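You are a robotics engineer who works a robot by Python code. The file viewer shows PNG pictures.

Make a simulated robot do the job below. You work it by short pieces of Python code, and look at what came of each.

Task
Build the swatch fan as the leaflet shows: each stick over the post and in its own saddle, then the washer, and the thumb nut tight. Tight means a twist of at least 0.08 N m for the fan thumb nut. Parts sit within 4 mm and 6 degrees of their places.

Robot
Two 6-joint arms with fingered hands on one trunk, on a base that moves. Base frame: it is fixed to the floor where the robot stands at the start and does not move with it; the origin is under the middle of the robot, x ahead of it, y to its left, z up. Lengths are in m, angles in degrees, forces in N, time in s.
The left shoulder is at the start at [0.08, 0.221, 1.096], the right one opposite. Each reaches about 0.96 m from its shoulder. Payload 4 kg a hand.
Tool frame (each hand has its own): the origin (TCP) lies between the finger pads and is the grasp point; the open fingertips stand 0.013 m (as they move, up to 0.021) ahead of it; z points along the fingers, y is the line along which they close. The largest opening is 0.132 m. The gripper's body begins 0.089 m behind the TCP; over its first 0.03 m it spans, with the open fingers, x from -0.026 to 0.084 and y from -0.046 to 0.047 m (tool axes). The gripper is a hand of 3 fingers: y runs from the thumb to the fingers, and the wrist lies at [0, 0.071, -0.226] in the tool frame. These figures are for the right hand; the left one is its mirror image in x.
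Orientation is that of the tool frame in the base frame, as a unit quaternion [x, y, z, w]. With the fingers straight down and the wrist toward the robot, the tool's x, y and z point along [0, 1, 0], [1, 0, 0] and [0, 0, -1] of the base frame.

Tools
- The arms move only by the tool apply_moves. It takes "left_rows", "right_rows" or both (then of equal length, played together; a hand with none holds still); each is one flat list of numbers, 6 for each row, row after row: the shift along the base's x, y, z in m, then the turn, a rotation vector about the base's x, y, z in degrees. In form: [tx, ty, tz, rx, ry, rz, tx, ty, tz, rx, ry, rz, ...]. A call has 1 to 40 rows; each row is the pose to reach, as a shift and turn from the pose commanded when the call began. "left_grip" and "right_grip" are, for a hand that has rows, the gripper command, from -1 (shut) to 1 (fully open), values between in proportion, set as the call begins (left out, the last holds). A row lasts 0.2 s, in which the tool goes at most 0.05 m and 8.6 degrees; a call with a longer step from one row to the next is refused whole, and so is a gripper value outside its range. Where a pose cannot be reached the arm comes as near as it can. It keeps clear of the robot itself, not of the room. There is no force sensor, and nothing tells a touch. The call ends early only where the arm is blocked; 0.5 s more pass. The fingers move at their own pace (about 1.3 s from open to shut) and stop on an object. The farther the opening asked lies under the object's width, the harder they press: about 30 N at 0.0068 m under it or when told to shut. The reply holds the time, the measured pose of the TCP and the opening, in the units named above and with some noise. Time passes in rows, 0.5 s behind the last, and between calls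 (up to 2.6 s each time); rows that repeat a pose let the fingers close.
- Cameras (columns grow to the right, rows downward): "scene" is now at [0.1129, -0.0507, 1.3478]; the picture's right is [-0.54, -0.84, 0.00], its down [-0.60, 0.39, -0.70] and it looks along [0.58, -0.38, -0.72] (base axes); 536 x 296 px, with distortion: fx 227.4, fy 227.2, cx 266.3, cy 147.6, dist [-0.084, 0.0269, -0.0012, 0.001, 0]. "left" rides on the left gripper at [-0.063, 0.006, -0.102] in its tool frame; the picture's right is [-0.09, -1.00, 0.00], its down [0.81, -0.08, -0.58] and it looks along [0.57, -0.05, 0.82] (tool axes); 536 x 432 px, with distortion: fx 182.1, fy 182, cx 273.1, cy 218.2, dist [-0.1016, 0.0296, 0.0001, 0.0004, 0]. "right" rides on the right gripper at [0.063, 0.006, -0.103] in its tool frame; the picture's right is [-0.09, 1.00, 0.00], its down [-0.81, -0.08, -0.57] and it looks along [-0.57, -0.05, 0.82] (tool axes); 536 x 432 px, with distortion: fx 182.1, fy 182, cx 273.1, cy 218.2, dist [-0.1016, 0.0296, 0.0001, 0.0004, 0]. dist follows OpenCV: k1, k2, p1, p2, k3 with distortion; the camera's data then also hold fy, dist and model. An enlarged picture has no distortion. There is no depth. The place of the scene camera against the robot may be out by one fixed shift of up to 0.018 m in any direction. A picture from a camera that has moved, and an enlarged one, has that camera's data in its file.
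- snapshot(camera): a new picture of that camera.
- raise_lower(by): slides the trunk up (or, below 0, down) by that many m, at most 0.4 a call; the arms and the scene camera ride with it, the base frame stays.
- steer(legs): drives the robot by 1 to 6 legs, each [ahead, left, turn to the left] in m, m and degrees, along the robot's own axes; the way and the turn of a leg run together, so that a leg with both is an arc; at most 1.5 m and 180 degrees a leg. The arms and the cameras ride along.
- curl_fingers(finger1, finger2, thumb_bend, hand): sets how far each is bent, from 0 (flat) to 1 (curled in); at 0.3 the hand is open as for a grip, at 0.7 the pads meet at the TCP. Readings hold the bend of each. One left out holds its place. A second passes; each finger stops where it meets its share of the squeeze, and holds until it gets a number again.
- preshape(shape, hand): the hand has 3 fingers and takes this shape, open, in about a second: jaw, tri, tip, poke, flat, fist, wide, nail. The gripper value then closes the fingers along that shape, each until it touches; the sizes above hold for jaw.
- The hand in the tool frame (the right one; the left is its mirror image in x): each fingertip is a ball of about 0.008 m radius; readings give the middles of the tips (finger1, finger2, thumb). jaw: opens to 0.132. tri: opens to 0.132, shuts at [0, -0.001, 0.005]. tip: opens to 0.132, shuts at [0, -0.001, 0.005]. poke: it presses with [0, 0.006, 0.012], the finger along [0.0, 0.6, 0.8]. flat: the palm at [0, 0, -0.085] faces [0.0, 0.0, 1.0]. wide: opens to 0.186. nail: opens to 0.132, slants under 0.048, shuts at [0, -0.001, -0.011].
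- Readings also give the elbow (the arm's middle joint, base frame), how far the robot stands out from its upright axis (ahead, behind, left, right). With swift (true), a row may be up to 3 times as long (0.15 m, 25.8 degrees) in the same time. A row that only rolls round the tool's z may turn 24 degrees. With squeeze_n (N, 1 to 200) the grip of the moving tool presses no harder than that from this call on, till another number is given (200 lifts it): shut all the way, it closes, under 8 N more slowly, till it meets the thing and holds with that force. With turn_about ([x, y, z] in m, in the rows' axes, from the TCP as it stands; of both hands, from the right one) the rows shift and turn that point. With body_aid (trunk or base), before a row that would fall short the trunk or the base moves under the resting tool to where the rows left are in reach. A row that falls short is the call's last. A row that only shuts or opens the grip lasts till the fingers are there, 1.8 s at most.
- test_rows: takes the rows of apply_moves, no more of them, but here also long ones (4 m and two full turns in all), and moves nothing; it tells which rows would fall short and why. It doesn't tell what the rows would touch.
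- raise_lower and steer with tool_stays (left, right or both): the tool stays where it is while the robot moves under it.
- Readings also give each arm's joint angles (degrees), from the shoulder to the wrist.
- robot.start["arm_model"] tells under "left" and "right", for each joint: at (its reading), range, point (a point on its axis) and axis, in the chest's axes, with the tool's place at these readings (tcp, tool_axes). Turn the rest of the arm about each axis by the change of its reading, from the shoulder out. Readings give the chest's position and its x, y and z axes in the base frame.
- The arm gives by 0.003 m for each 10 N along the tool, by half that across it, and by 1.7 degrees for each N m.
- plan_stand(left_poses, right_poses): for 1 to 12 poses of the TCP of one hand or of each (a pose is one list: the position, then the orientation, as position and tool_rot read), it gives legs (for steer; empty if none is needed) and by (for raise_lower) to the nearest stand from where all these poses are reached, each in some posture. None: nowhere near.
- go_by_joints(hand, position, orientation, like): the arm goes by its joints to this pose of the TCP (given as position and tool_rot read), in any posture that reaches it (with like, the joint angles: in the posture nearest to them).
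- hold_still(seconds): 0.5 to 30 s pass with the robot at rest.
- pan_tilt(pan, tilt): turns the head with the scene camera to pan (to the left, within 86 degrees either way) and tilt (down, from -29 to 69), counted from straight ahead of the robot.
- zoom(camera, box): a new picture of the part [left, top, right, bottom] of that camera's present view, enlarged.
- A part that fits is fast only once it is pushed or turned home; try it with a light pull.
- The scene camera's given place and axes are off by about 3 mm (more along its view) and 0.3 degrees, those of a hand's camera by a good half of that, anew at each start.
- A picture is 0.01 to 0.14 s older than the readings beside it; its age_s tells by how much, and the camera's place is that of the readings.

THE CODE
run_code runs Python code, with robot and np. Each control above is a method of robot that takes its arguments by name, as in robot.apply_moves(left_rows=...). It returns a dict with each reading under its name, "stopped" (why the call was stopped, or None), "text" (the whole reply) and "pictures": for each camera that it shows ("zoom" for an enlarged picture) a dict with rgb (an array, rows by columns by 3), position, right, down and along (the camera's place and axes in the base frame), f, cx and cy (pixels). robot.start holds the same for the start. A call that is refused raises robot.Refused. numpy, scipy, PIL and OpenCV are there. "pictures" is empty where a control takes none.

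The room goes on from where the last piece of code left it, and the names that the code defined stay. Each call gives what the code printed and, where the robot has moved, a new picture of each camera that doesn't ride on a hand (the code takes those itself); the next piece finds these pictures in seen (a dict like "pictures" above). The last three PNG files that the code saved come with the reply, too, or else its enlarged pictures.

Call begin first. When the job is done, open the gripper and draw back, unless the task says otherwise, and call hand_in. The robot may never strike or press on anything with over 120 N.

Request:
begin()

```text
The code runs in /workdir/runs/start0.
time_s: 0.0
left_position: [0.7274, 0.2205, 0.5658]
left_tool_rot: [0.685, 0.685, 0.174, 0.175]
left_gripper_width: 0.1319
left_shape: jaw
left_bend: [0.3, 0.3, 0.3]
left_fingertips: [[-0.012, 0.0745, 0.005], [0.0117, 0.0733, 0.0061], [-0.0004, -0.0749, 0.0034]]
left_joint angles: [0.0, 36.9, 0.0, 56.1, 0.0, -104.3, 0.0]
left_elbow: [0.3376, 0.2219, 0.8178]
right_position: [0.2347, -0.2473, 1.1574]
right_tool_rot: [0.707, 0.707, -0.001, -0.001]
right_gripper_width: 0.1323
right_shape: jaw
right_bend: [0.3, 0.3, 0.3]
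right_fingertips: [[0.0119, 0.074, 0.0044], [-0.0116, 0.0742, 0.0048], [0.0004, -0.0744, 0.0052]]
right_joint angles: [6.6, 81.2, 0.0, 131.8, 4.5, 107.4, -3.8]
right_elbow: [0.4538, -0.2654, 1.0729]
trunk travel left (down, up): [-0.349, 0.491]
robot x, y, heading: [0.0016, 0.0006, -0.1]
stands out: [0.807, 0.29, 0.292, 0.32]
chest position: [0.0035, 0.0002, 1.0958]
chest axes: [[1.0, 0.0, -0.0033], [0.0, 1.0, 0.0002], [0.0033, -0.0002, 1.0]]
head pan, tilt: [-32.8, 45.8]
at 0 s; pictures: scene
```

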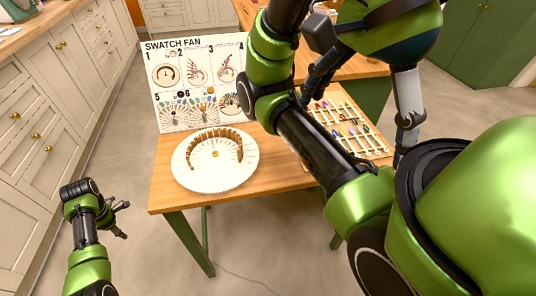

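```python
import json
print({k:v for k,v in robot.start.items() if k not in('pictures','text')})
from PIL import Image
def save(p,name):
    Image.fromarray(np.asarray(p['rgb']).astype(np.uint8)).save(name)
r=robot.zoom(camera='scene',box=[135,25,265,140]); save(r['pictures']['zoom'],'z1.png'); print(r['pictures']['zoom']['rgb'].shape)
r=robot.zoom(camera='scene',box=[160,115,270,200]); save(r['pictures']['zoom'],'z2.png')
r=robot.snapshot(camera='right'); save(r['pictures']['right'],'r.png')
print(r['text'])
```

```text
{'stopped': None, 'time_s': 0.0, 'left_position': [0.7274, 0.2205, 0.5658], 'left_tool_rot': [0.685, 0.685, 0.174, 0.175], 'left_gripper_width': 0.1319, 'left_shape': 'jaw', 'left_bend': [0.3, 0.3, 0.3], 'left_fingertips': [[-0.012, 0.0745, 0.005], [0.0117, 0.0733, 0.0061], [-0.0004, -0.0749, 0.0034]], 'left_joint angles': [0.0, 36.9, 0.0, 56.1, 0.0, -104.3, 0.0], 'left_elbow': [0.3376, 0.2219, 0.8178], 'right_position': [0.2347, -0.2473, 1.1574], 'right_tool_rot': [0.707, 0.707, -0.001, -0.001], 'right_gripper_width': 0.1323, 'right_shape': 'jaw', 'right_bend': [0.3, 0.3, 0.3], 'right_fingertips': [[0.0119, 0.074, 0.0044], [-0.0116, 0.0742, 0.0048], [0.0004, -0.0744, 0.0052]], 'right_joint angles': [6.6, 81.2, 0.0, 131.8, 4.5, 107.4, -3.8], 'right_elbow': [0.4538, -0.2654, 1.0729], 'trunk travel left (down, up)': [-0.349, 0.491], 'robot x, y, heading': [0.0016, 0.0006, -0.1], 'stands out': [0.807, 0.29, 0.292, 0.32], 'chest position': [0.0035, 0.0002, 1.0958], 'chest axes': [[1.0, 0.0, -0.0033], [0.0, 1.0, 0.0002], [0.0033, -0.0002, 1.0]], 'head pan, tilt': [-32.8, 45.8], 'arm_model': {'left': {'at': [0.0, 36.95, 0.0, 56.13, 0.0, -104.31, 0.01], 'range': [[-107.0, 107.0], [-66.0, 124.0], [0.0, 0.0], [2.0, 147.0], [-164.0, 164.0], [-115.0, 115.0], [-172.0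, 172.0]], 'point': [[0.0761, 0.221, 0.104], [0.0764, 0.221, 0.0004], [0.1443, 0.221, -0.0893], [0.333, 0.221, -0.2757], [0.4445, 0.221, -0.3073], [0.6767, 0.221, -0.2941], [0.6633, 0.221, -0.3628]], 'axis': [[-0.0033, 0.0002, 1.0], [0.0, -1.0, 0.0002], [0.0, 0.0, 0.0], [0.0, -1.0, 0.0002], [-0.9984, 0.0, -0.057], [0.0, -1.0, 0.0002], [0.1914, 0.0002, 0.9815]], 'slides': [False, False, False, False, False, False, False], 'tcp': [0.7241, 0.2209, -0.5257], 'tool_axes': [[-0.0002, 1.0, -0.0002], [0.8749, 0.0003, 0.4842], [0.4842, 0.0, -0.8749]]}, 'right': {'at': [6.64, 81.16, 0.0, 131.76, 4.47, 107.36, -3.78], 'range': [[-107.0, 107.0], [-66.0, 124.0], [0.0, 0.0], [2.0, 147.0], [-164.0, 164.0], [-115.0, 115.0], [-172.0, 172.0]], 'point': [[0.0761, -0.2206, 0.104], [0.0764, -0.2206, 0.0004], [0.1869, -0.2335, -0.0165], [0.4503, -0.2642, -0.0185], [0.4225, -0.261, 0.0939], [0.2963, -0.2463, 0.2887], [0.2516, -0.2463, 0.2349]], 'axis': [[0.0033, -0.0002, -1.0], [-0.1156, -0.9933, -0.0002], [0.0, 0.0, 0.0], [-0.1156, -0.9933, -0.0002], [-0.5426, 0.063, 0.8377], [-0.0505, -0.9978, 0.0423], [-0.6385, -0.0004, -0.7696]], 'slides': [False, False, False, False, False, False, False], 'tcp': [0.2269, -0.2464, 0.0627], 'tool_axes': [[-0.0002, 1.0, -0.0003], [1.0, 0.0002, 0.0056], [0.0056, -0.0003, -1.0]]}}}
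(294, 536, 3)
taken
at 0 s; pictures: z1.png, z2.png, r.png
```

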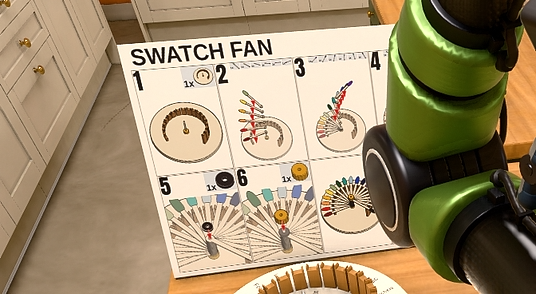

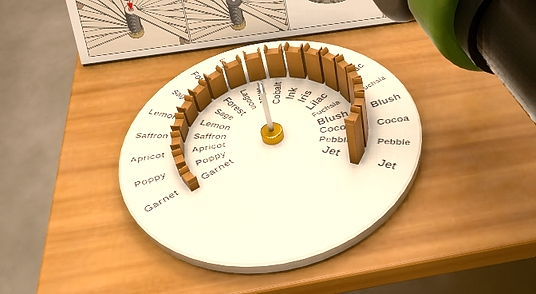

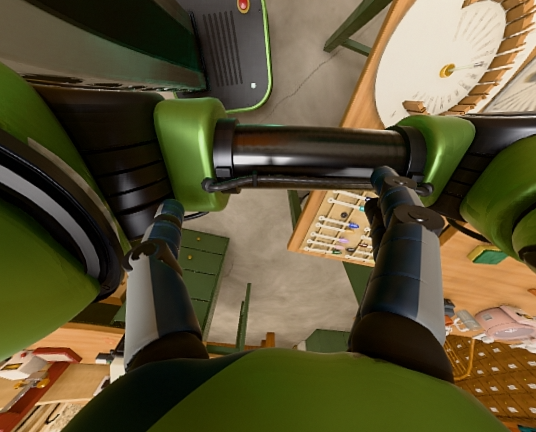

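```python
import cv2
from scipy.spatial.transform import Rotation as R
P0=robot.start['pictures']['scene']
print({k:v for k,v in P0.items() if k!='rgb'})
def ray(p,u,v):
    f=p['f']; fy=p.get('fy',f)
    d=p.get('dist',None)
    if d is not None and np.any(d):
        K=np.array([[f,0,p['cx']],[0,fy,p['cy']],[0,0,1.]])
        x,y=cv2.undistortPointsIter(np.array([[[u,v]]],float),K,np.array(d,float),None,None,(3,100,1e-9))[0,0]
    else:
        x,y=(u-p['cx'])/f,(v-p['cy'])/fy
    w=x*np.array(p['right'])+y*np.array(p['down'])+np.array(p['along'])
    return np.array(p['position'],float),w/np.linalg.norm(w)
def onz(p,u,v,z):
    o,w=ray(p,u,v); return o+w*(z-o[2])/w[2]
def proj(p,X):
    X=np.atleast_2d(X)-np.array(p['position'])
    M=np.array([p['right'],p['down'],p['along']],float)
    c=X@np.linalg.inv(M)
    x=c[:,0]/c[:,2];y=c[:,1]/c[:,2]
    d=p.get('dist',None)
    if d is not None and np.any(d):
        k1,k2,p1,p2,k3=d; r2=x*x+y*y; k=1+k1*r2+k2*r2*r2+k3*r2**3
        x,y=x*k+2*p1*x*y+p2*(r2+2*x*x), y*k+p1*(r2+2*y*y)+2*p2*x*y
    return np.stack([p['f']*x+p['cx'],p.get('fy',p['f'])*y+p['cy']],1)
def tri(obs):
    A=np.zeros((3,3));b=np.zeros(3);rs=[]
    for p,u,v in obs:
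        o,w=ray(p,u,v);M=np.eye(3)-np.outer(w,w);A+=M;b+=M@o;rs.append((o,M))
    X=np.linalg.solve(A,b)
    return X,[float(np.linalg.norm(M@(X-o))) for o,M in rs]
np.set_printoptions(precision=4,suppress=True,linewidth=160)
for z in(0.7,0.75,0.8):
    print(z,[onz(P0,u,v,z) for u,v in[(148,210),(395,160),(215,153),(158,135),(345,130)]])
print(onz(P0,212,277,0),onz(P0,333,248,0))
Pr=r['pictures']['right']
print(tri([(P0,215,154),(Pr,447,71)]))
print({k:v for k,v in Pr.items() if k!='rgb'})
```

```text
{'position': array([ 0.1129, -0.0507,  1.3478]), 'right': array([-0.5414, -0.8407,  0.0016]), 'down': array([-0.6046,  0.388 , -0.6956]), 'along': array([ 0.5842, -0.3776, -0.7184]), 'f': 227.4, 'cx': 266.3, 'cy': 147.6, 'fy': 227.2, 'dist': array([-0.084 ,  0.0269, -0.0012,  0.001 ,  0.    ]), 'model': 'radial', 'age_s': 0.021}
0.7 [array([0.61  , 0.0787, 0.7   ]), array([ 0.3152, -0.7725,  0.7   ]), array([ 0.7229, -0.2072,  0.7   ]), array([ 0.9524, -0.042 ,  0.7   ]), array([ 0.5447, -0.7355,  0.7   ])]
0.75 [array([0.5716, 0.0687, 0.75  ]), array([ 0.2995, -0.7168,  0.75  ]), array([ 0.6758, -0.1951,  0.75  ]), array([ 0.8876, -0.0427,  0.75  ]), array([ 0.5114, -0.6827,  0.75  ])]
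0.8 [array([0.5333, 0.0587, 0.8   ]), array([ 0.2839, -0.6611,  0.8   ]), array([ 0.6287, -0.1831,  0.8   ]), array([ 0.8228, -0.0434,  0.8   ]), array([ 0.478 , -0.6298,  0.8   ])]
[0.5454 0.0192 0.    ] [ 0.3063 -0.6433  0.    ]
(array([ 0.5586, -0.1668,  0.8647]), [0.004390678370684581, 0.004390678370684706])
{'position': array([ 0.2404, -0.1841,  1.2599]), 'right': array([ 0.9958, -0.0917, -0.001 ]), 'down': array([-0.0744, -0.8145,  0.5753]), 'along': array([-0.0535, -0.5728, -0.8179]), 'f': 182.1, 'cx': 273.1, 'cy': 218.2, 'fy': 182.0, 'dist': array([-0.1016,  0.0296,  0.0001,  0.0004,  0.    ]), 'model': 'radial', 'age_s': 0.044}
at 0 s; pictures: none, as the robot has not moved
```

```python
import time
r=robot.raise_lower(by=0.3); print(r['text'])
r=robot.pan_tilt(pan=0,tilt=50); 
r=robot.snapshot(camera='scene'); save(r['pictures']['scene'],'a.png')
r=robot.pan_tilt(pan=-60,tilt=55); 
r=robot.snapshot(camera='scene'); save(r['pictures']['scene'],'b.png')
r=robot.pan_tilt(pan=-25,tilt=55); 
```

```text
time_s: 3.4
left_position: [0.7285, 0.2224, 0.8079]
left_tool_rot: [0.685, 0.685, 0.174, 0.174]
left_gripper_width: 0.1319
left_shape: jaw
left_bend: [0.3, 0.3, 0.3]
left_fingertips: [[-0.012, 0.0745, 0.005], [0.0117, 0.0733, 0.0061], [-0.0004, -0.0749, 0.0034]]
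left_joint angles: [0.0, 36.9, 0.0, 56.2, 0.0, -104.4, 0.0]
left_elbow: [0.3354, 0.2199, 1.0646]
right_position: [0.2353, -0.2476, 1.3992]
right_tool_rot: [0.706, 0.708, -0.001, -0.001]
right_gripper_width: 0.1323
right_shape: jaw
right_bend: [0.3, 0.3, 0.3]
right_fingertips: [[0.0119, 0.074, 0.0044], [-0.0116, 0.0742, 0.0048], [0.0004, -0.0747, 0.0038]]
right_joint angles: [6.6, 81.1, 0.0, 131.8, 4.5, 107.3, -3.8]
right_elbow: [0.4548, -0.2664, 1.3188]
right hand out of reach, approached as far as the arm can: row 1 (row 1: the arm would meet the robot's body; short by 0.056 m and 0.0 degrees)
trunk travel left (down, up): [-0.593, 0.247]
robot x, y, heading: [0.0016, 0.0006, -0.1]
stands out: [0.806, 0.29, 0.292, 0.32]
chest position: [0.0032, -0.0013, 1.3391]
chest axes: [[1.0, 0.0, -0.0031], [0.0, 1.0, 0.0003], [0.0031, -0.0003, 1.0]]
head pan, tilt: [-32.8, 45.8]
at 8 s; pictures: scene, a.png, b.png
```

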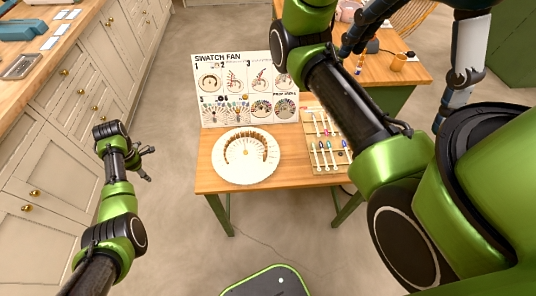

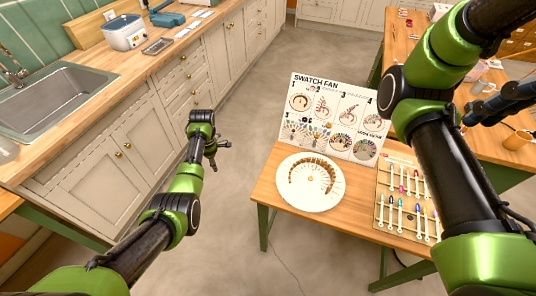

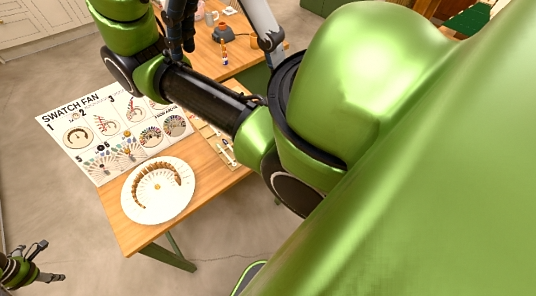

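```python
AM=robot.start['arm_model']
def fk(hand,q,pts=False):
    m=AM[hand]; Rr=np.eye(3); t=np.zeros(3); P=[]
    for i in range(7):
        a=np.array(m['axis'][i]); p=np.array(m['point'][i])
        P.append(Rr@p+t)
        if np.linalg.norm(a)<.5: continue
        Ri=R.from_rotvec(a/np.linalg.norm(a)*np.radians(q[i]-m['at'][i])).as_matrix()
        t=t+Rr@(p-Ri@p); Rr=Rr@Ri
    T=Rr@np.array(m['tcp'])+t; A=Rr@np.array(m['tool_axes']).T
    return (T,A,P) if pts else (T,A)
S=r
def chest(S): return np.array(S['chest position']),np.array(S['chest axes']).T
from scipy.optimize import least_squares
def ik(hand,pos,Rm,q0,S=None,ch=None):
    c,C=chest(S) if ch is None else ch
    pl=C.T@(np.array(pos)-c); Rl=C.T@Rm
    idx=[0,1,3,4,5,6]; rg=np.array(AM[hand]['range'])[idx]
    def full(x):
        q=np.zeros(7);q[idx]=x;return q
    def res(x):
        T,A=fk(hand,full(x)); return np.r_[(T-pl)*5,R.from_matrix(A@Rl.T).as_rotvec()]
    s=least_squares(res,np.clip(np.array(q0,float)[idx],rg[:,0]+.1,rg[:,1]-.1),bounds=(rg[:,0],rg[:,1]))
    return full(s.x),np.linalg.norm(s.fun)
RD=np.array([[0,1,0],[1,0,0],[0,0,-1.]]).T
def Rz(a): return R.from_euler('z',a,degrees=True).as_matrix()
def Ry(a): return R.from_euler('y',a,degrees=True).as_matrix()
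def Rx(a): return R.from_euler('x',a,degrees=True).as_matrix()
for pos in [(0.45,-0.3,1.1),(0.45,-0.45,1.1),(0.35,-0.5,1.1),(0.5,-0.2,0.9),(0.4,-0.2,0.9),(0.3,-0.2,0.9),(0.6,-0.2,0.9),(0.4,0,0.9)]:
    q,e=ik('right',pos,RD,[0,37,0,56,0,-104,0],S); T,A,P=fk('right',q,True)
    print(pos,q.round(0),round(e,4),'elbow',P[3]+chest(S)[0],'wrist',P[5]+chest(S)[0])
```

```text
(0.45, -0.3, 1.1) [  11.  -13.    0.  147.  -15. -115.  -25.] 1.13 elbow [ 0.0369 -0.2132  0.965 ] wrist [ 0.302  -0.2666  1.1778]
(0.45, -0.45, 1.1) [  20.   13.    0.  128.  -65. -115.  -84.] 1.0036 elbow [ 0.1933 -0.2634  0.9822] wrist [ 0.4233 -0.3483  1.2237]
(0.35, -0.5, 1.1) [  29.   14.    0.  131.  -82. -115. -110.] 0.8822 elbow [ 0.1949 -0.2859  0.9861] wrist [ 0.3905 -0.3961  1.2469]
(0.5, -0.2, 0.9) [  -3.   -4.    0.  117.    3. -115.    5.] 0.7273 elbow [ 0.0922 -0.2215  0.9626] wrist [ 0.422  -0.2047  1.0595]
(0.4, -0.2, 0.9) [  -4.  -22.    0.  133.    3. -115.    6.] 0.6997 elbow [-0.0231 -0.2295  0.9768] wrist [ 0.3078 -0.2058  1.068 ]
(0.3, -0.2, 0.9) [  -7.  -38.    0.  145.    4. -115.    9.] 0.6111 elbow [-0.1211 -0.2465  1.0214] wrist [ 0.2144 -0.2058  1.086 ]
(0.6, -0.2, 0.9) [  -2.   68.    0.    2.    2. -115.    3.] 0.3621 elbow [ 0.4413 -0.208   1.2331] wrist [ 0.7491 -0.1961  1.0798]
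(0.4, 0, 0.9) [ -32.   -5.    0.  121.   28. -115.   52.] 0.6042 elbow [ 0.0838 -0.2204  0.9624] wrist [ 0.3581 -0.0462  1.0757]
at 8 s; pictures: none, as the robot has not moved
```

```python
rng=np.random.default_rng(0)
def ikall(hand,pos,Rm,S=None,ch=None,n=12):
    sols=[]
    rg=np.array(AM[hand]['range'])
    for k in range(n):
        q0=rng.uniform(rg[:,0]*.8,rg[:,1]*.8); q0[0]*=.3; q0[1]=rng.uniform(0,60);q0[3]=rng.uniform(30,110)
        q,e=ik(hand,pos,Rm,q0,S,ch)
        if e<2e-3 and not any(np.abs(q-s).max()<3 for s in sols): sols.append(q)
    return sols
t=time.time()
for cz in(1.34,1.5):
  for pos in [(0.45,-0.2,0.9)]:
    for yaw in range(-180,180,30):
        so=ikall('right',pos,Rz(yaw)@RD,ch=(np.array([0,0,cz]),np.eye(3)),n=8)
        print(cz,pos,yaw,[s.round(0).tolist() for s in so])
print(time.time()-t)
```

```text
1.34 (0.45, -0.2, 0.9) -180 []
1.34 (0.45, -0.2, 0.9) -150 [[3.0, -5.0, 0.0, 129.0, 20.0, -89.0, 154.0], [3.0, -5.0, 0.0, 129.0, -160.0, 89.0, -26.0]]
1.34 (0.45, -0.2, 0.9) -120 [[7.0, -0.0, 0.0, 124.0, -143.0, 103.0, -51.0], [7.0, -0.0, 0.0, 124.0, 37.0, -103.0, 129.0]]
1.34 (0.45, -0.2, 0.9) -90 []
1.34 (0.45, -0.2, 0.9) -60 []
1.34 (0.45, -0.2, 0.9) -30 []
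1.34 (0.45, -0.2, 0.9) 0 []
1.34 (0.45, -0.2, 0.9) 30 []
1.34 (0.45, -0.2, 0.9) 60 []
1.34 (0.45, -0.2, 0.9) 90 []
1.34 (0.45, -0.2, 0.9) 120 [[-14.0, 1.0, 0.0, 123.0, 140.0, 106.0, 56.0], [-14.0, 1.0, 0.0, 123.0, -40.0, -106.0, -124.0]]
1.34 (0.45, -0.2, 0.9) 150 [[-10.0, -4.0, 0.0, 128.0, -24.0, -92.0, -148.0], [-10.0, -4.0, 0.0, 128.0, 156.0, 92.0, 32.0]]
1.5 (0.45, -0.2, 0.9) -180 []
1.5 (0.45, -0.2, 0.9) -150 [[3.0, -11.0, 0.0, 107.0, -157.0, 63.0, -37.0], [3.0, -11.0, 0.0, 107.0, 23.0, -63.0, 143.0]]
1.5 (0.45, -0.2, 0.9) -120 [[7.0, -6.0, 0.0, 103.0, 37.0, -81.0, 112.0], [7.0, -6.0, 0.0, 103.0, -143.0, 81.0, -68.0]]
1.5 (0.45, -0.2, 0.9) -90 [[8.0, -1.0, 0.0, 97.0, 40.0, -100.0, 88.0], [8.0, -1.0, 0.0, 97.0, -140.0, 100.0, -92.0]]
1.5 (0.45, -0.2, 0.9) -60 []
1.5 (0.45, -0.2, 0.9) -30 []
1.5 (0.45, -0.2, 0.9) 0 []
1.5 (0.45, -0.2, 0.9) 30 []
1.5 (0.45, -0.2, 0.9) 60 []
1.5 (0.45, -0.2, 0.9) 90 [[-14.0, 0.0, 0.0, 96.0, 140.0, 104.0, 97.0], [-14.0, 0.0, 0.0, 96.0, -40.0, -104.0, -83.0]]
1.5 (0.45, -0.2, 0.9) 120 [[-14.0, -5.0, 0.0, 102.0, 142.0, 85.0, 73.0], [-14.0, -5.0, 0.0, 102.0, -38.0, -85.0, -107.0]]
1.5 (0.45, -0.2, 0.9) 150 [[-10.0, -10.0, 0.0, 106.0, -27.0, -66.0, -136.0], [-10.0, -10.0, 0.0, 106.0, 153.0, 66.0, 44.0]]
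5.263253927230835
at 8 s; pictures: none, as the robot has not moved
```

```python
def quat(Rm): return R.from_matrix(Rm).as_quat().tolist()
for pos,Rm in [((0.45,-0.55,1.15),Rz(-150)@RD),((0.45,-0.55,1.15),Ry(-30)@Rz(-150)@RD),((0.45,-0.55,1.15),Ry(-45)@Rz(150)@RD),((0.45,-0.55,1.15),Ry(-45)@Rz(-170)@RD)]:
    print([s.round(0).tolist() for s in ikall('right',pos,Rm,S)])
```

```text
[]
[[61.0, 30.0, 0.0, 121.0, -109.0, 106.0, -45.0], [61.0, 30.0, 0.0, 121.0, 71.0, -106.0, 135.0]]
[[60.0, 15.0, 0.0, 135.0, -138.0, 76.0, 1.0]]
[[65.0, 19.0, 0.0, 128.0, -109.0, 84.0, -39.0], [65.0, 19.0, 0.0, 128.0, 71.0, -84.0, 141.0]]
at 8 s; pictures: none, as the robot has not moved
```

```python
def brief(r,hands=('left','right')):
    for h in hands:
        print(h,np.array(r[h+'_position']),R.from_quat(r[h+'_tool_rot']).as_quat().round(3),'w',r[h+'_gripper_width'],'q',r[h+'_joint angles'])
    print('t',r['time_s'],'stopped',r['stopped'],'chest',r['chest position'],r['robot x, y, heading'])
    for l in r['text'].split('\n'):
        if 'reach' in l or 'block' in l or 'short' in l: print('!!',l)
try:
    r=robot.go_by_joints(hand='right',position=[0.45,-0.55,1.2],orientation=quat(Ry(-45)@Rz(150)@RD),like=[60,20,0,135,-138,76,0]); brief(r); S=r
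except robot.Refused as e: print(e)
```

```text
it found no way there; nothing moved
at 8 s; pictures: scene
```

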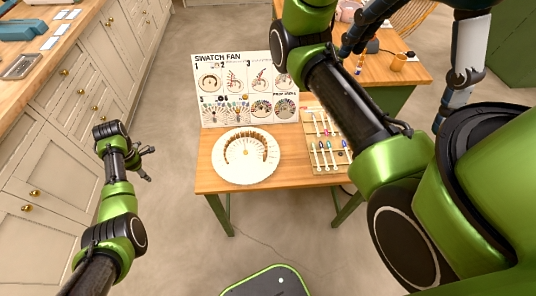

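```python
def wfk(hand,q,S):
    c,C=chest(S);T,A,P=fk(hand,q,True); return C@T+c,C@A,[C@p+c for p in P]
q0=np.array(S['right_joint angles'])
T,A,P=wfk('right',q0,S); print(T,S['right_position'])
way=[q0,np.array([30,75,0,120,0,70,0]),np.array([45,45,0,120,-60,60,0]),np.array([55,25,0,125,-138,76,0])]
for a,b in zip(way[:-1],way[1:]):
    for s in np.linspace(0,1,5)[1:]:
        q=a+(b-a)*s;T,A,P=wfk('right',q,S);print(q.round(0),T,'z',A[:,2],'wrist',P[5],'el',P[3])
```

```text
[ 0.2303 -0.2479  1.4015] [0.2356, -0.2466, 1.4008]
[ 13.  80.   0. 129.   3.  98.  -3.] [ 0.1997 -0.2562  1.4254] z [-0.2311  0.0436 -0.972 ] wrist [ 0.3199 -0.2753  1.6281] el [ 0.4467 -0.3035  1.3094]
[ 18.  78.   0. 126.   2.  89.  -2.] [ 0.1768 -0.26    1.4592] z [-0.4395  0.1359 -0.8879] wrist [ 0.3365 -0.307   1.627 ] el [ 0.4356 -0.34    1.2991]
[ 24.  77.   0. 123.   1.  79.  -1.] [ 0.1639 -0.263   1.5006] z [-0.6034  0.2638 -0.7526] wrist [ 0.3492 -0.3428  1.6239] el [ 0.4207 -0.3749  1.2888]
[ 30.  75.   0. 120.   0.  70.   0.] [ 0.162  -0.2693  1.5473] z [-0.7095  0.4096 -0.5735] wrist [ 0.3572 -0.382   1.6188] el [ 0.4021 -0.408   1.2786]
[ 34.  68.   0. 120. -15.  68.   0.] [ 0.22   -0.2419  1.5444] z [-0.5897  0.6909 -0.4183] wrist [ 0.3742 -0.4186  1.5746] el [ 0.38   -0.4225  1.2305]
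[ 38.  60.   0. 120. -30.  65.   0.] [ 0.2923 -0.236   1.5363] z [-0.3697  0.8924 -0.2587] wrist [ 0.3827 -0.4543  1.5264] el [ 0.3526 -0.4312  1.1844]
[ 41.  52.   0. 120. -45.  62.   0.] [ 0.3704 -0.2552  1.5167] z [-0.0807  0.989  -0.1244] wrist [ 0.3828 -0.4876  1.4749] el [ 0.3209 -0.4333  1.1408]
[ 45.  45.   0. 120. -60.  60.   0.] [ 0.444  -0.2988  1.4809] z [ 0.235   0.9712 -0.0402] wrist [ 0.3749 -0.5169  1.4212] el [ 0.2863 -0.4284  1.1007]
[ 48.  40.   0. 121. -80.  64.   0.] [ 0.5075 -0.3452  1.4149] z [ 0.5378  0.8253 -0.1722] wrist [ 0.3609 -0.5286  1.3878] el [ 0.2623 -0.4211  1.0761]
[ 50.  35.   0. 122. -99.  68.   0.] [ 0.545  -0.413   1.3386] z [ 0.732   0.5891 -0.3424] wrist [ 0.3448 -0.5377  1.355 ] el [ 0.2381 -0.4105  1.0536]
[  52.   30.    0.  124. -118.   72.    0.] [ 0.5474 -0.4911  1.2564] z [ 0.7872  0.3127 -0.5316] wrist [ 0.3268 -0.5438  1.3231] el [ 0.214  -0.3967  1.0332]
[  55.   25.    0.  125. -138.   76.    0.] [ 0.5117 -0.566   1.1749] z [ 0.6988  0.0506 -0.7136] wrist [ 0.3074 -0.547   1.2924] el [ 0.1905 -0.3799  1.0152]
at 8 s; pictures: none, as the robot has not moved
```

```python
CMD={}
def sync(r,hands=('left','right')):
    for h in hands: CMD[h]=(np.array(r[h+'_position']),R.from_quat(r[h+'_tool_rot']).as_matrix())
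sync(S)
def rows_of(hand,poses):
    p0,R0=CMD[hand]; out=[]
    for p,Rm in poses: out+=list(np.array(p)-p0)+list(np.degrees(R.from_matrix(Rm@R0.T).as_rotvec()))
    return [float(x) for x in out]
def jpath(hand,way,S,dp=0.04,da=7):
    poses=[]
    T0,A0,_=wfk(hand,way[0],S); lp,lA=T0,A0
    for a,b in zip(way[:-1],way[1:]):
        for s in np.linspace(0,1,200)[1:]:
            T,A,_=wfk(hand,a+(b-a)*s,S)
            if np.linalg.norm(T-lp)>dp or np.degrees(R.from_matrix(A@lA.T).magnitude())>da:
                poses.append((T,A)); lp,lA=T,A
    poses.append((T,A)); return poses
way=[q0,np.array([25,70,0,108,0,95,0]),np.array([42,50,0,108,-60,72,0]),np.array([55,25,0,125,-138,76,0])]
ps=jpath('right',way,S); print(len(ps)); print(np.array([p for p,_ in ps]))
t=robot.test_rows(right_rows=rows_of('right',ps)); print(t['text'])
```

```text
33
[[ 0.2297 -0.2537  1.4123]
 [ 0.2306 -0.2597  1.4237]
 [ 0.2332 -0.2662  1.4354]
 [ 0.2374 -0.2736  1.4472]
 [ 0.2433 -0.2819  1.4589]
 [ 0.2506 -0.2916  1.4702]
 [ 0.2594 -0.3027  1.481 ]
 [ 0.2678 -0.2997  1.4856]
 [ 0.2771 -0.2894  1.4868]
 [ 0.2888 -0.2804  1.4879]
 [ 0.3029 -0.2729  1.4886]
 [ 0.3192 -0.2673  1.4888]
 [ 0.3373 -0.2638  1.4883]
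 [ 0.3571 -0.2628  1.487 ]
 [ 0.3781 -0.2643  1.4847]
 [ 0.4    -0.2686  1.4813]
 [ 0.4223 -0.2757  1.4766]
 [ 0.4462 -0.2865  1.4701]
 [ 0.4696 -0.3005  1.462 ]
 [ 0.4912 -0.3144  1.4472]
 [ 0.509  -0.3261  1.4254]
 [ 0.5249 -0.3405  1.403 ]
 [ 0.5384 -0.3575  1.3801]
 [ 0.5492 -0.3767  1.3568]
 [ 0.557  -0.3978  1.3333]
 [ 0.5615 -0.4205  1.3096]
 [ 0.5625 -0.4443  1.286 ]
 [ 0.5598 -0.4689  1.2626]
 [ 0.5534 -0.4938  1.2396]
 [ 0.5433 -0.5186  1.2172]
 [ 0.5293 -0.5428  1.1956]
 [ 0.5117 -0.566   1.1749]
 [ 0.5117 -0.566   1.1749]]
right hand would fall short: row 1, 2, 3, 29 (row 1: the arm would meet the robot's body; short by 0.014 m and 7.0 degrees; another posture of the arm reaches the last pose; with body_aid the robot looks for a place from which the rows are in reach)
right fingertips at the last pose, as now bent (base frame): [[0.461, -0.544, 1.123], [0.467, -0.523, 1.131], [0.562, -0.598, 1.218]]
at 8 s; pictures: scene
```

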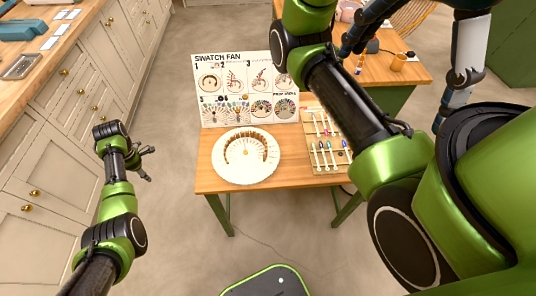

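```python
for d in [(0.04,0,0),(0,-0.04,0),(0,0,0.04),(0,0,-0.04),(0.03,0,0.03),(0,0,0)]:
    t=robot.test_rows(right_rows=list(d)+[0,0,0]); print(d,t['text'].split('\n')[0])
for w1 in [np.array([6.6,81,0,115,4.5,107,-3.8]),np.array([20,81,0,110,4.5,100,-3.8]),np.array([20,70,0,105,4.5,107,-3.8])]:
    way=[q0,w1,np.array([42,50,0,105,-60,72,0]),np.array([55,30,0,115,-138,70,0])]
    ps=jpath('right',way,S); print(len(ps),ps[-1][0])
    t=robot.test_rows(right_rows=rows_of('right',ps[:40])); print(t['text'])
```

```text
(0.04, 0, 0) every row is in reach
(0, -0.04, 0) every row is in reach
(0, 0, 0.04) every row is in reach
(0, 0, -0.04) right hand would fall short: row 1 (row 1: the arm would meet the robot's body; short by 0.026 m and 0.0 degrees; the last pose is in reach with the trunk moved by -0.05 m; with body_aid the robot looks for a place from which the rows are in reach)
(0.03, 0, 0.03) every row is in reach
(0, 0, 0) every row is in reach
32 [ 0.545  -0.6107  1.1821]
right hand would fall short: row 27 (row 27: joint 5 at its end (1 is at the shoulder); short by 0.031 m and 289.0 degrees; another posture of the arm reaches the last pose; with body_aid the robot looks for a place from which the rows are in reach)
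right fingertips at the last pose, as now bent (base frame): [[0.497, -0.585, 1.129], [0.504, -0.564, 1.138], [0.592, -0.646, 1.226]]
32 [ 0.545  -0.6107  1.1821]
right hand would fall short: row 1, 2, 28 (row 1: the arm would meet the robot's body; short by 0.021 m and 6.0 degrees; another posture of the arm reaches the last pose; with body_aid the robot looks for a place from which the rows are in reach)
right fingertips at the last pose, as now bent (base frame): [[0.497, -0.585, 1.129], [0.504, -0.564, 1.138], [0.592, -0.646, 1.226]]
33 [ 0.545  -0.6107  1.1821]
right hand would fall short: row 28 (row 28: joint 5 at its end (1 is at the shoulder); short by 0.032 m and 288.0 degrees; another posture of the arm reaches the last pose; with body_aid the robot looks for a place from which the rows are in reach)
right fingertips at the last pose, as now bent (base frame): [[0.497, -0.585, 1.129], [0.504, -0.564, 1.138], [0.592, -0.646, 1.226]]
at 8 s; pictures: scene
```

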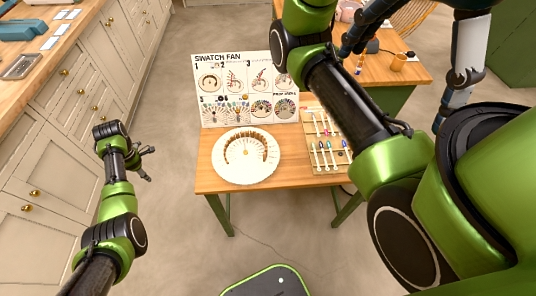

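```python
def short(r):
    return r['stopped'] is not None or 'out of reach' in r['text'] or 'blocked' in r['text']
def play(hand,poses,grip=None,test=False,chunk=40,**kw):
    global S
    for i in range(0,len(poses),chunk):
        ps=poses[i:i+chunk]
        a={hand+'_rows':rows_of(hand,ps)}
        if test:
            t=robot.test_rows(**a)
            if 'every row is in reach' not in t['text']:
                print('TEST',t['text']); raise RuntimeError('not reachable')
        if grip is not None: a[hand+'_grip']=float(grip)
        r=robot.apply_moves(**a,**kw); S=r
        if short(r):
            print(r['text']); sync(r,(hand,)); raise RuntimeError('short')
        CMD[hand]=(np.array(ps[-1][0],float),ps[-1][1])
    return r
way=[q0,np.array([6.6,81,0,115,4.5,107,-3.8]),np.array([42,50,0,105,-60,72,0]),np.array([55,30,0,115,-138,70,0])]
ps=jpath('right',way,S)
r=play('right',ps,test=True,chunk=16); brief(r); print(list(r['pictures'].keys())); print(CMD)
```

```text
left [0.7272 0.2191 0.8092] [0.685 0.686 0.174 0.173] w 0.1319 q [0.0, 36.9, 0.0, 56.2, 0.0, -104.5, 0.0]
right [ 0.5412 -0.6096  1.1845] [-0.474  0.784 -0.18   0.358] w 0.1323 q [55.8, 29.9, 0.0, 116.0, -137.3, 70.9, 0.7]
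t 16.9 stopped None chest [0.0037, -0.0016, 1.3403] [0.0016, 0.0006, -0.1]
[]
{'left': (array([0.7273, 0.2207, 0.8086]), array([[ 0.    ,  0.8788,  0.4772],
       [ 1.    ,  0.    ,  0.    ],
       [ 0.    ,  0.4772, -0.8788]])), 'right': (array([ 0.545 , -0.6107,  1.1821]), array([[-0.2944, -0.616 ,  0.7307],
       [-0.8752,  0.4808,  0.0527],
       [-0.3838, -0.624 , -0.6807]]))}
at 17 s; pictures: scene
```

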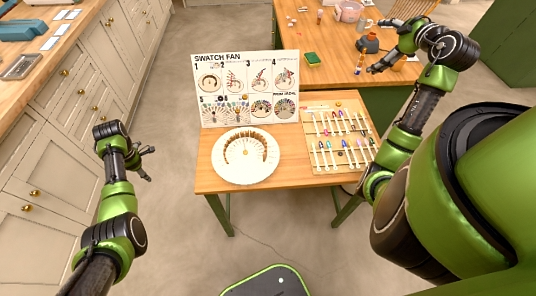

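```python
def zoom(cam,box,name=None,scale=1):
    r=robot.zoom(camera=cam,box=[float(b) for b in box]); p=r['pictures']['zoom']
    if name:
        im=Image.fromarray(np.asarray(p['rgb']).astype(np.uint8))
        if scale!=1: im=im.resize((int(im.width*scale),int(im.height*scale)),Image.LANCZOS)
        im.save(name)
    return p
def snap(cam,name=None,scale=1):
    r=robot.snapshot(camera=cam); p=r['pictures'][cam]
    if name:
        im=Image.fromarray(np.asarray(p['rgb']).astype(np.uint8))
        if scale!=1: im=im.resize((int(im.width*scale),int(im.height*scale)),Image.LANCZOS)
        im.save(name)
    return p
p=zoom('scene',[190,62,305,130],'a.png',2); print(p['rgb'].shape,p['f'])
p=zoom('scene',[300,95,385,140],'b.png',2); print(p['rgb'].shape,p['f'])
p=zoom('scene',[300,132,385,178],'c.png',2); print(p['rgb'].shape,p['f'])
```

```text
(294, 536, 3) 957.4
(294, 536, 3) 1388.3
(294, 536, 3) 1391.0
at 17 s; pictures: a.png, b.png, c.png
```

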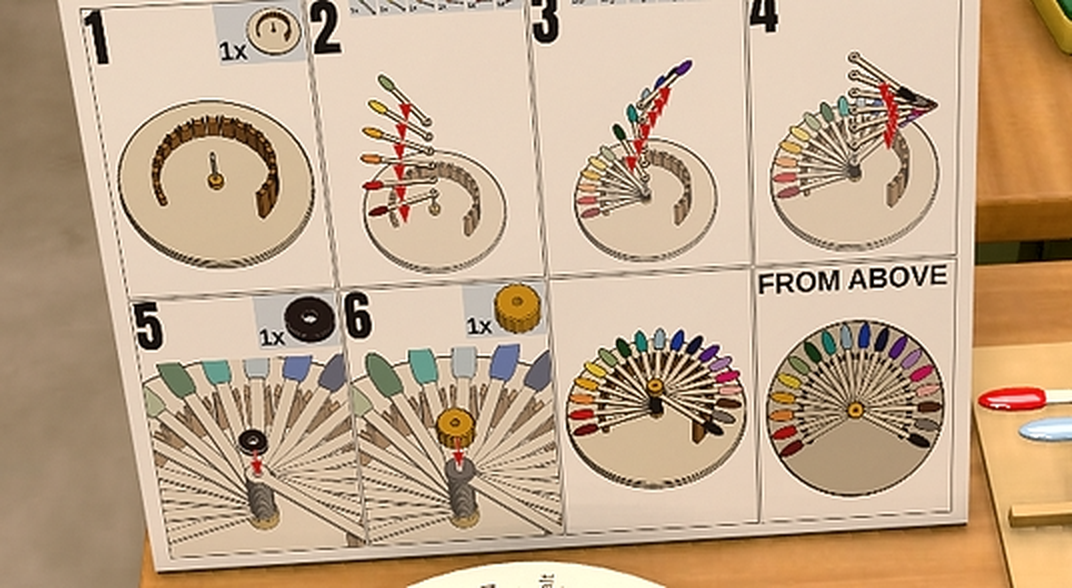

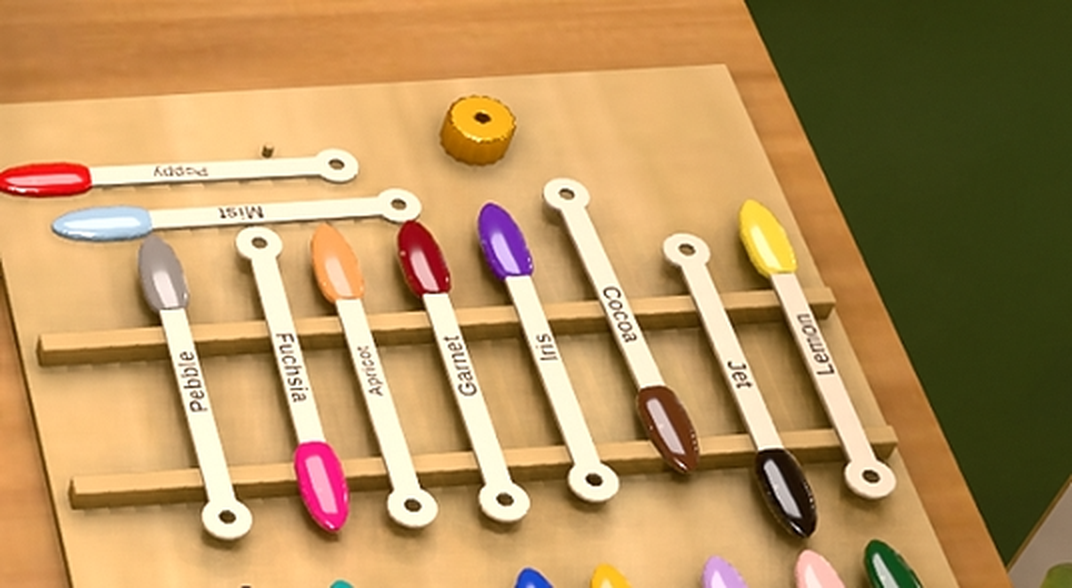

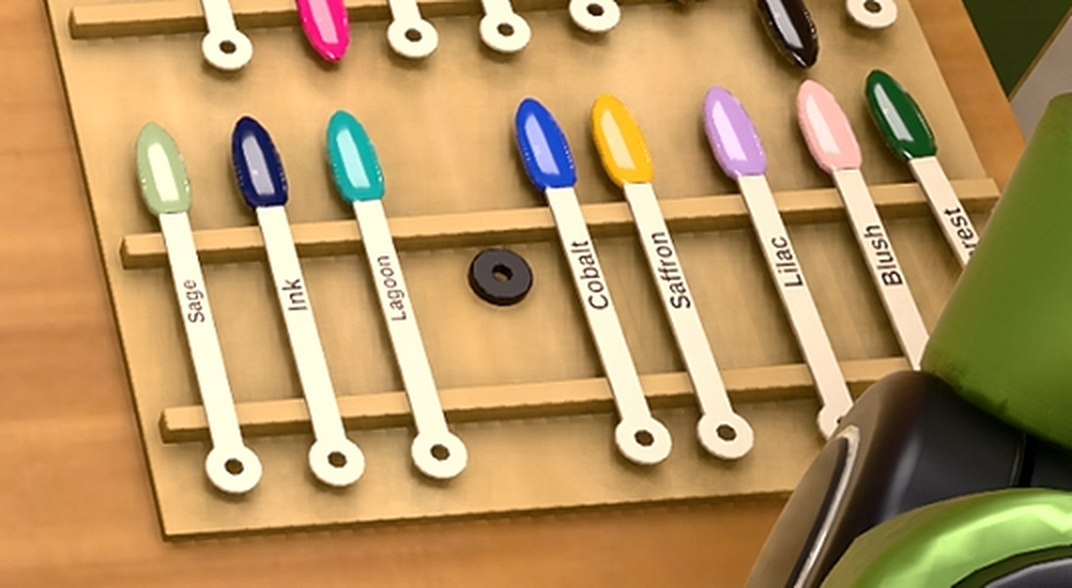

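```python
p=zoom('scene',[215,52,300,98],'a.png',2)
p=zoom('scene',[205,120,290,166],'b.png',2)
p=zoom('scene',[240,90,305,126],'c.png',2)
```

```text
at 17 s; pictures: a.png, b.png, c.png
```

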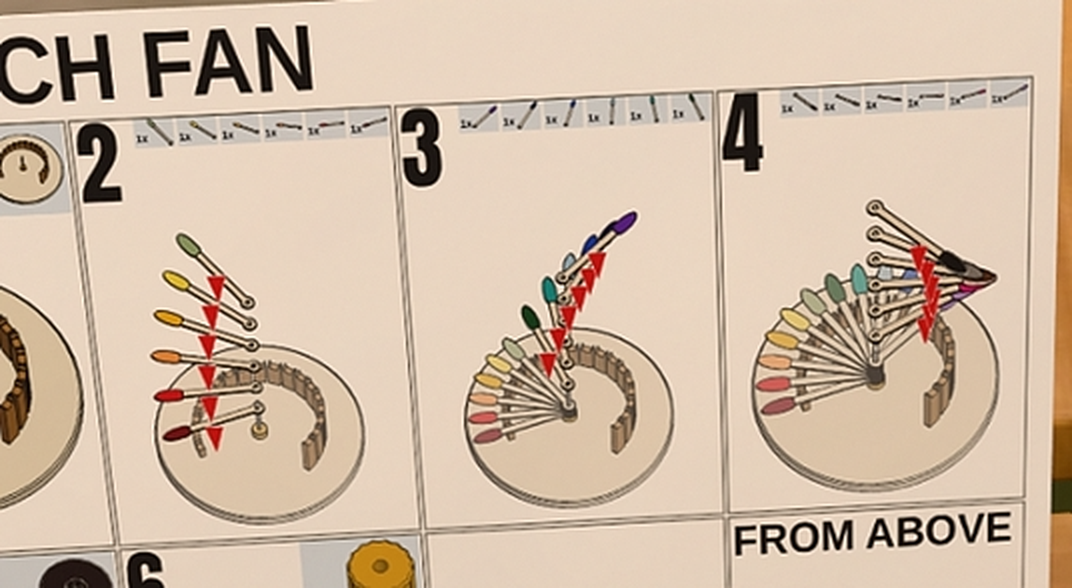

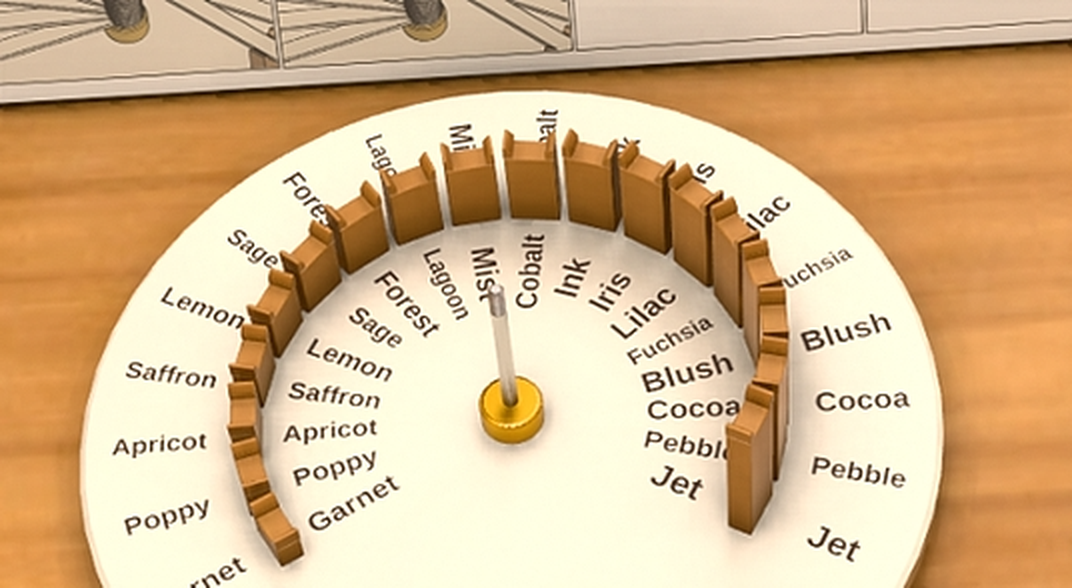

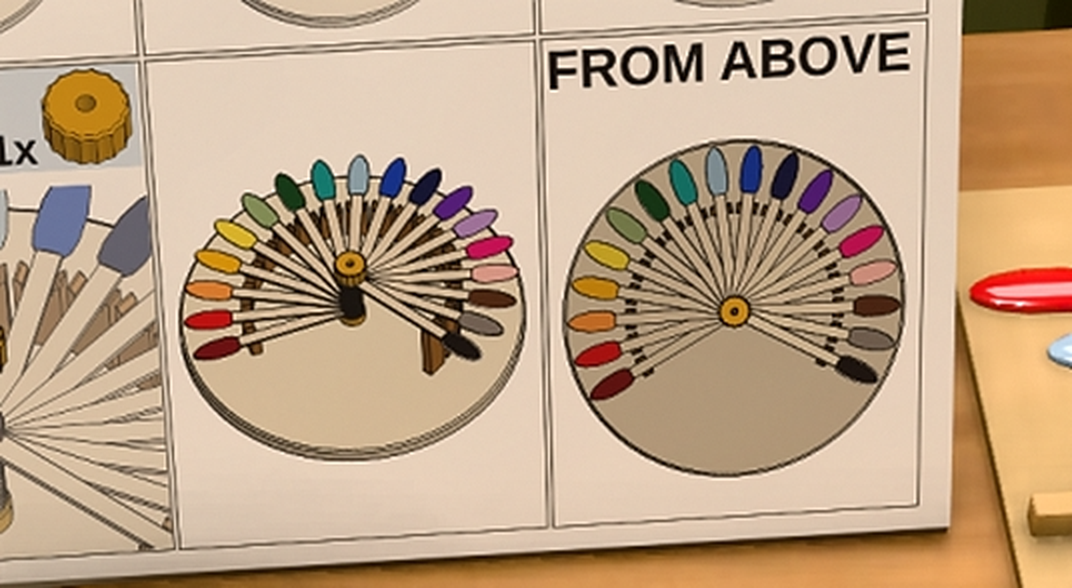

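```python
Ps=snap('scene','a.png',2)
Pr=snap('right','b.png',2)
Pl=snap('left','c.png',2)
```

```text
at 17 s; pictures: a.png, b.png, c.png
```

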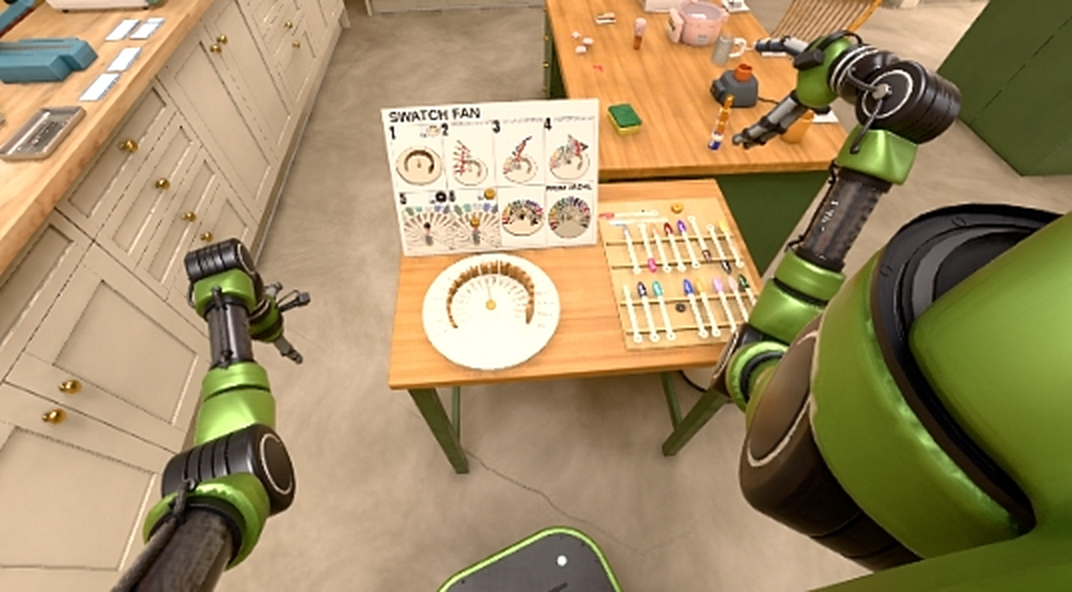

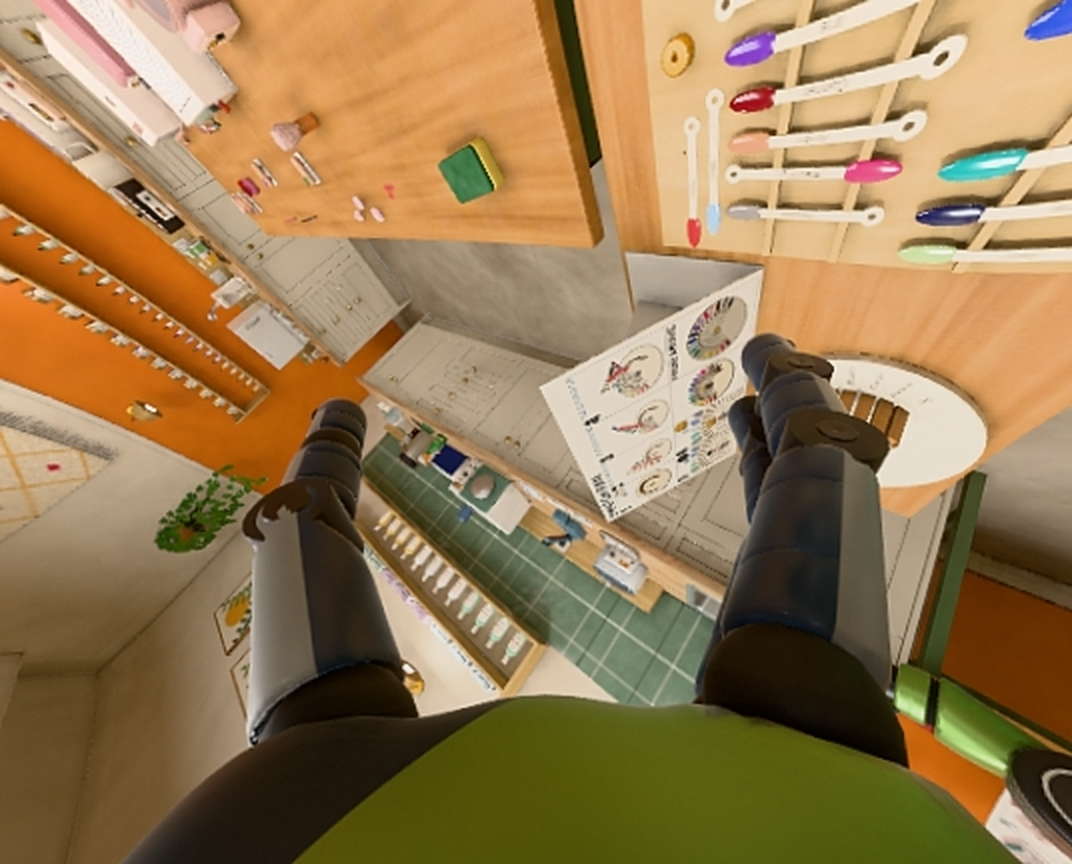

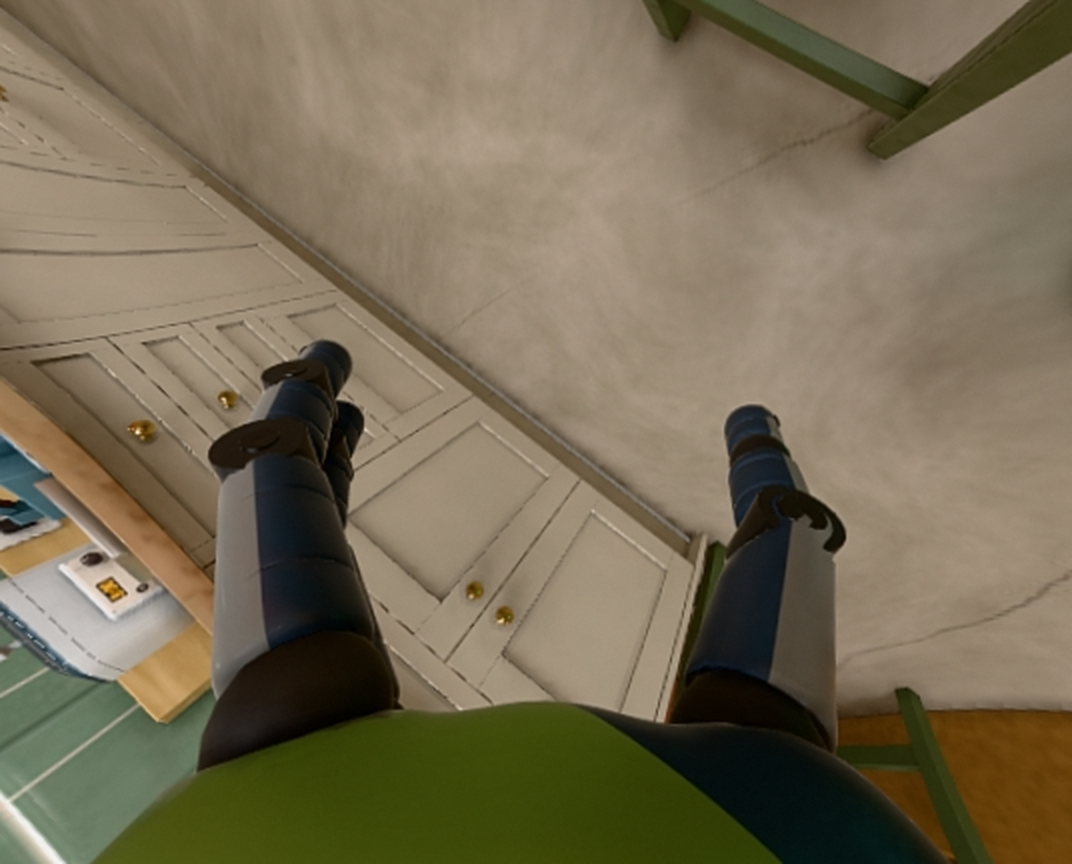

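```python
def T2(a,b): return tri([(Ps,a[0]/2,a[1]/2),(Pr,b[0]/2,b[1]/2)])
print('nut',T2((677,208),(676,55)))
print('leaf TR',T2((598,99),(541,387)))
print('leaf TL',T2((381,109),(611,521)))
print('leaf BR',T2((597,245),(763,266)))
print('pebble ring',T2((637,270),(875,215)))
print('poppy ring',T2((654,213),(692,126)))
print('collar',tri([(Ps,491/2,304/2),(P0,215,153)]))
for n,(u,v) in dict(FL=(390,385),FR=(715,364),BR=(716,179),post=(491,305),boardFL=(627,348),boardBR=(720,197),diskF=(492,369),diskL=(423,311),diskR=(560,308)).items(): print(n,onz(Ps,u/2,v/2,0.84))
for n,(u,v) in dict(legFL=(462,473),legFR=(667,456),basefront=(552,528)).items(): print(n,onz(Ps,u/2,v/2,0.0),onz(Ps,u/2,v/2,0.2))
```

```text
nut (array([ 0.6539, -0.6645,  0.8356]), [0.004345949334444673, 0.004345949334444622])
leaf TR (array([ 0.7864, -0.4954,  1.0732]), [0.008958946863629516, 0.008958946863629542])
leaf TL (array([ 0.9379, -0.1034,  1.0696]), [0.011813309457560943, 0.011813309457560702])
leaf BR (array([ 0.6451, -0.447 ,  0.8197]), [0.004006968752825821, 0.0040069687528258785])
pebble ring (array([ 0.5386, -0.4804,  0.8358]), [0.004408565417523892, 0.004408565417523678])
poppy ring (array([ 0.6653, -0.6102,  0.8298]), [0.005799493830287121, 0.005799493830287296])
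collar (array([ 0.5891, -0.1727,  0.8421]), [0.00015223979467662586, 0.00015223979467667942])
FL [0.5069 0.0532 0.84  ]
FR [ 0.2969 -0.4897  0.84  ]
BR [ 0.699  -0.8108  0.84  ]
post [ 0.5883 -0.1721  0.84  ]
boardFL [ 0.3943 -0.362   0.84  ]
boardBR [ 0.6435 -0.7783  0.84  ]
diskF [ 0.4604 -0.1218  0.84  ]
diskL [ 0.6313 -0.0469  0.84  ]
diskR [ 0.525  -0.2906  0.84  ]
legFL [0.5456 0.0207 0.    ] [0.4903 0.0134 0.2   ]
legFR [ 0.2982 -0.6359  0.    ] [ 0.2743 -0.5599  0.2   ]
basefront [ 0.2648 -0.1775  0.    ] [ 0.245  -0.1596  0.2   ]
at 17 s; pictures: none, as the robot has not moved
```

```python
def reachA(hand,pos,Rm,ch):
    q,e=ik(hand,pos,Rm,[0,20,0,70,0,-80,0],ch=ch)
    if e>2e-3:
        for j7 in(120,-120):
            q,e=ik(hand,pos,Rm,[0,20,0,70,0,-80,j7],ch=ch)
            if e<2e-3: break
    return q if e<2e-3 else None
for cz in (1.5,1.58):
  for d in (0.45,0.5,0.55,0.6,0.65,0.7):
    out=[]
    for z in (0.84,0.93):
        s=''
        for yaw in range(0,181,15):
            q=reachA('right',(d,-0.22,z),Rz(yaw)@RD,(np.array([0,0,cz]),np.eye(3)))
            s+=' -- ' if q is None else '%4d'%(-q[5])
        out.append(s)
    print(cz,d,' | '.join(out))
```

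```text
1.5 0.45  --  --  --  --  109 102  94  84  74  64  55  48 --  |  --  --  --  --  --  114 105  96  86  77  69  63 -- 
1.5 0.5  --  --  --  112 107 100  92  83  73  64  55  49 --  |  --  --  --  --  --  112 103  94  85  76  69  63 -- 
1.5 0.55  113 112 110 107 102  96  89  80  71  62  54  47 --  |  --  --  --  --  --  109 101  92  83  75  67  62 -- 
1.5 0.6  --  --  --   91  94  90  84  76  68  59  51  45 --  |  --  --  --  --  112 105  97  89  80  72  65  60 -- 
1.5 0.65  --  --  --  --  --  --  --   69  62  54  47  41 --  |  --  --  --  106 104  99  92  85  76  69  62  57 -- 
1.5 0.7  --  --  --  --  --  --  --  --  --  --   38  33 --  |  --  --  --  --  --  --   82  77  71  63  57  52 -- 
1.58 0.45  107 106 104 101  96  90  82  73  64  53  43  35 --  |  --  --  --  --  111 103  95  86  76  66  57  50 -- 
1.58 0.5   98  98  97  95  92  86  79  71  62  52  42  35 --  |  --  --  --  114 108 101  93  84  74  65  56  50 -- 
1.58 0.55  --  --  --  --  --   78  74  67  59  49  40  33 --  |  --  --  113 109 104  98  90  81  72  63  55  49 -- 
1.58 0.6  --  --  --  --  --  --  --  --   52  45  36  29 --  |  --  --  --   99  97  92  86  78  69  61  53  47 -- 
1.58 0.65  --  --  --  --  --  --  --  --  --  --  --  --  --  |  --  --  --  --  --  --   76  71  64  56  49  43 -- 
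1.58 0.7  --  --  --  --  --  --  --  --  --  --  --  --  --  |  --  --  --  --  --  --  --  --  --   47  41  36 --
at 17 s; pictures: none, as the robot has not moved
```

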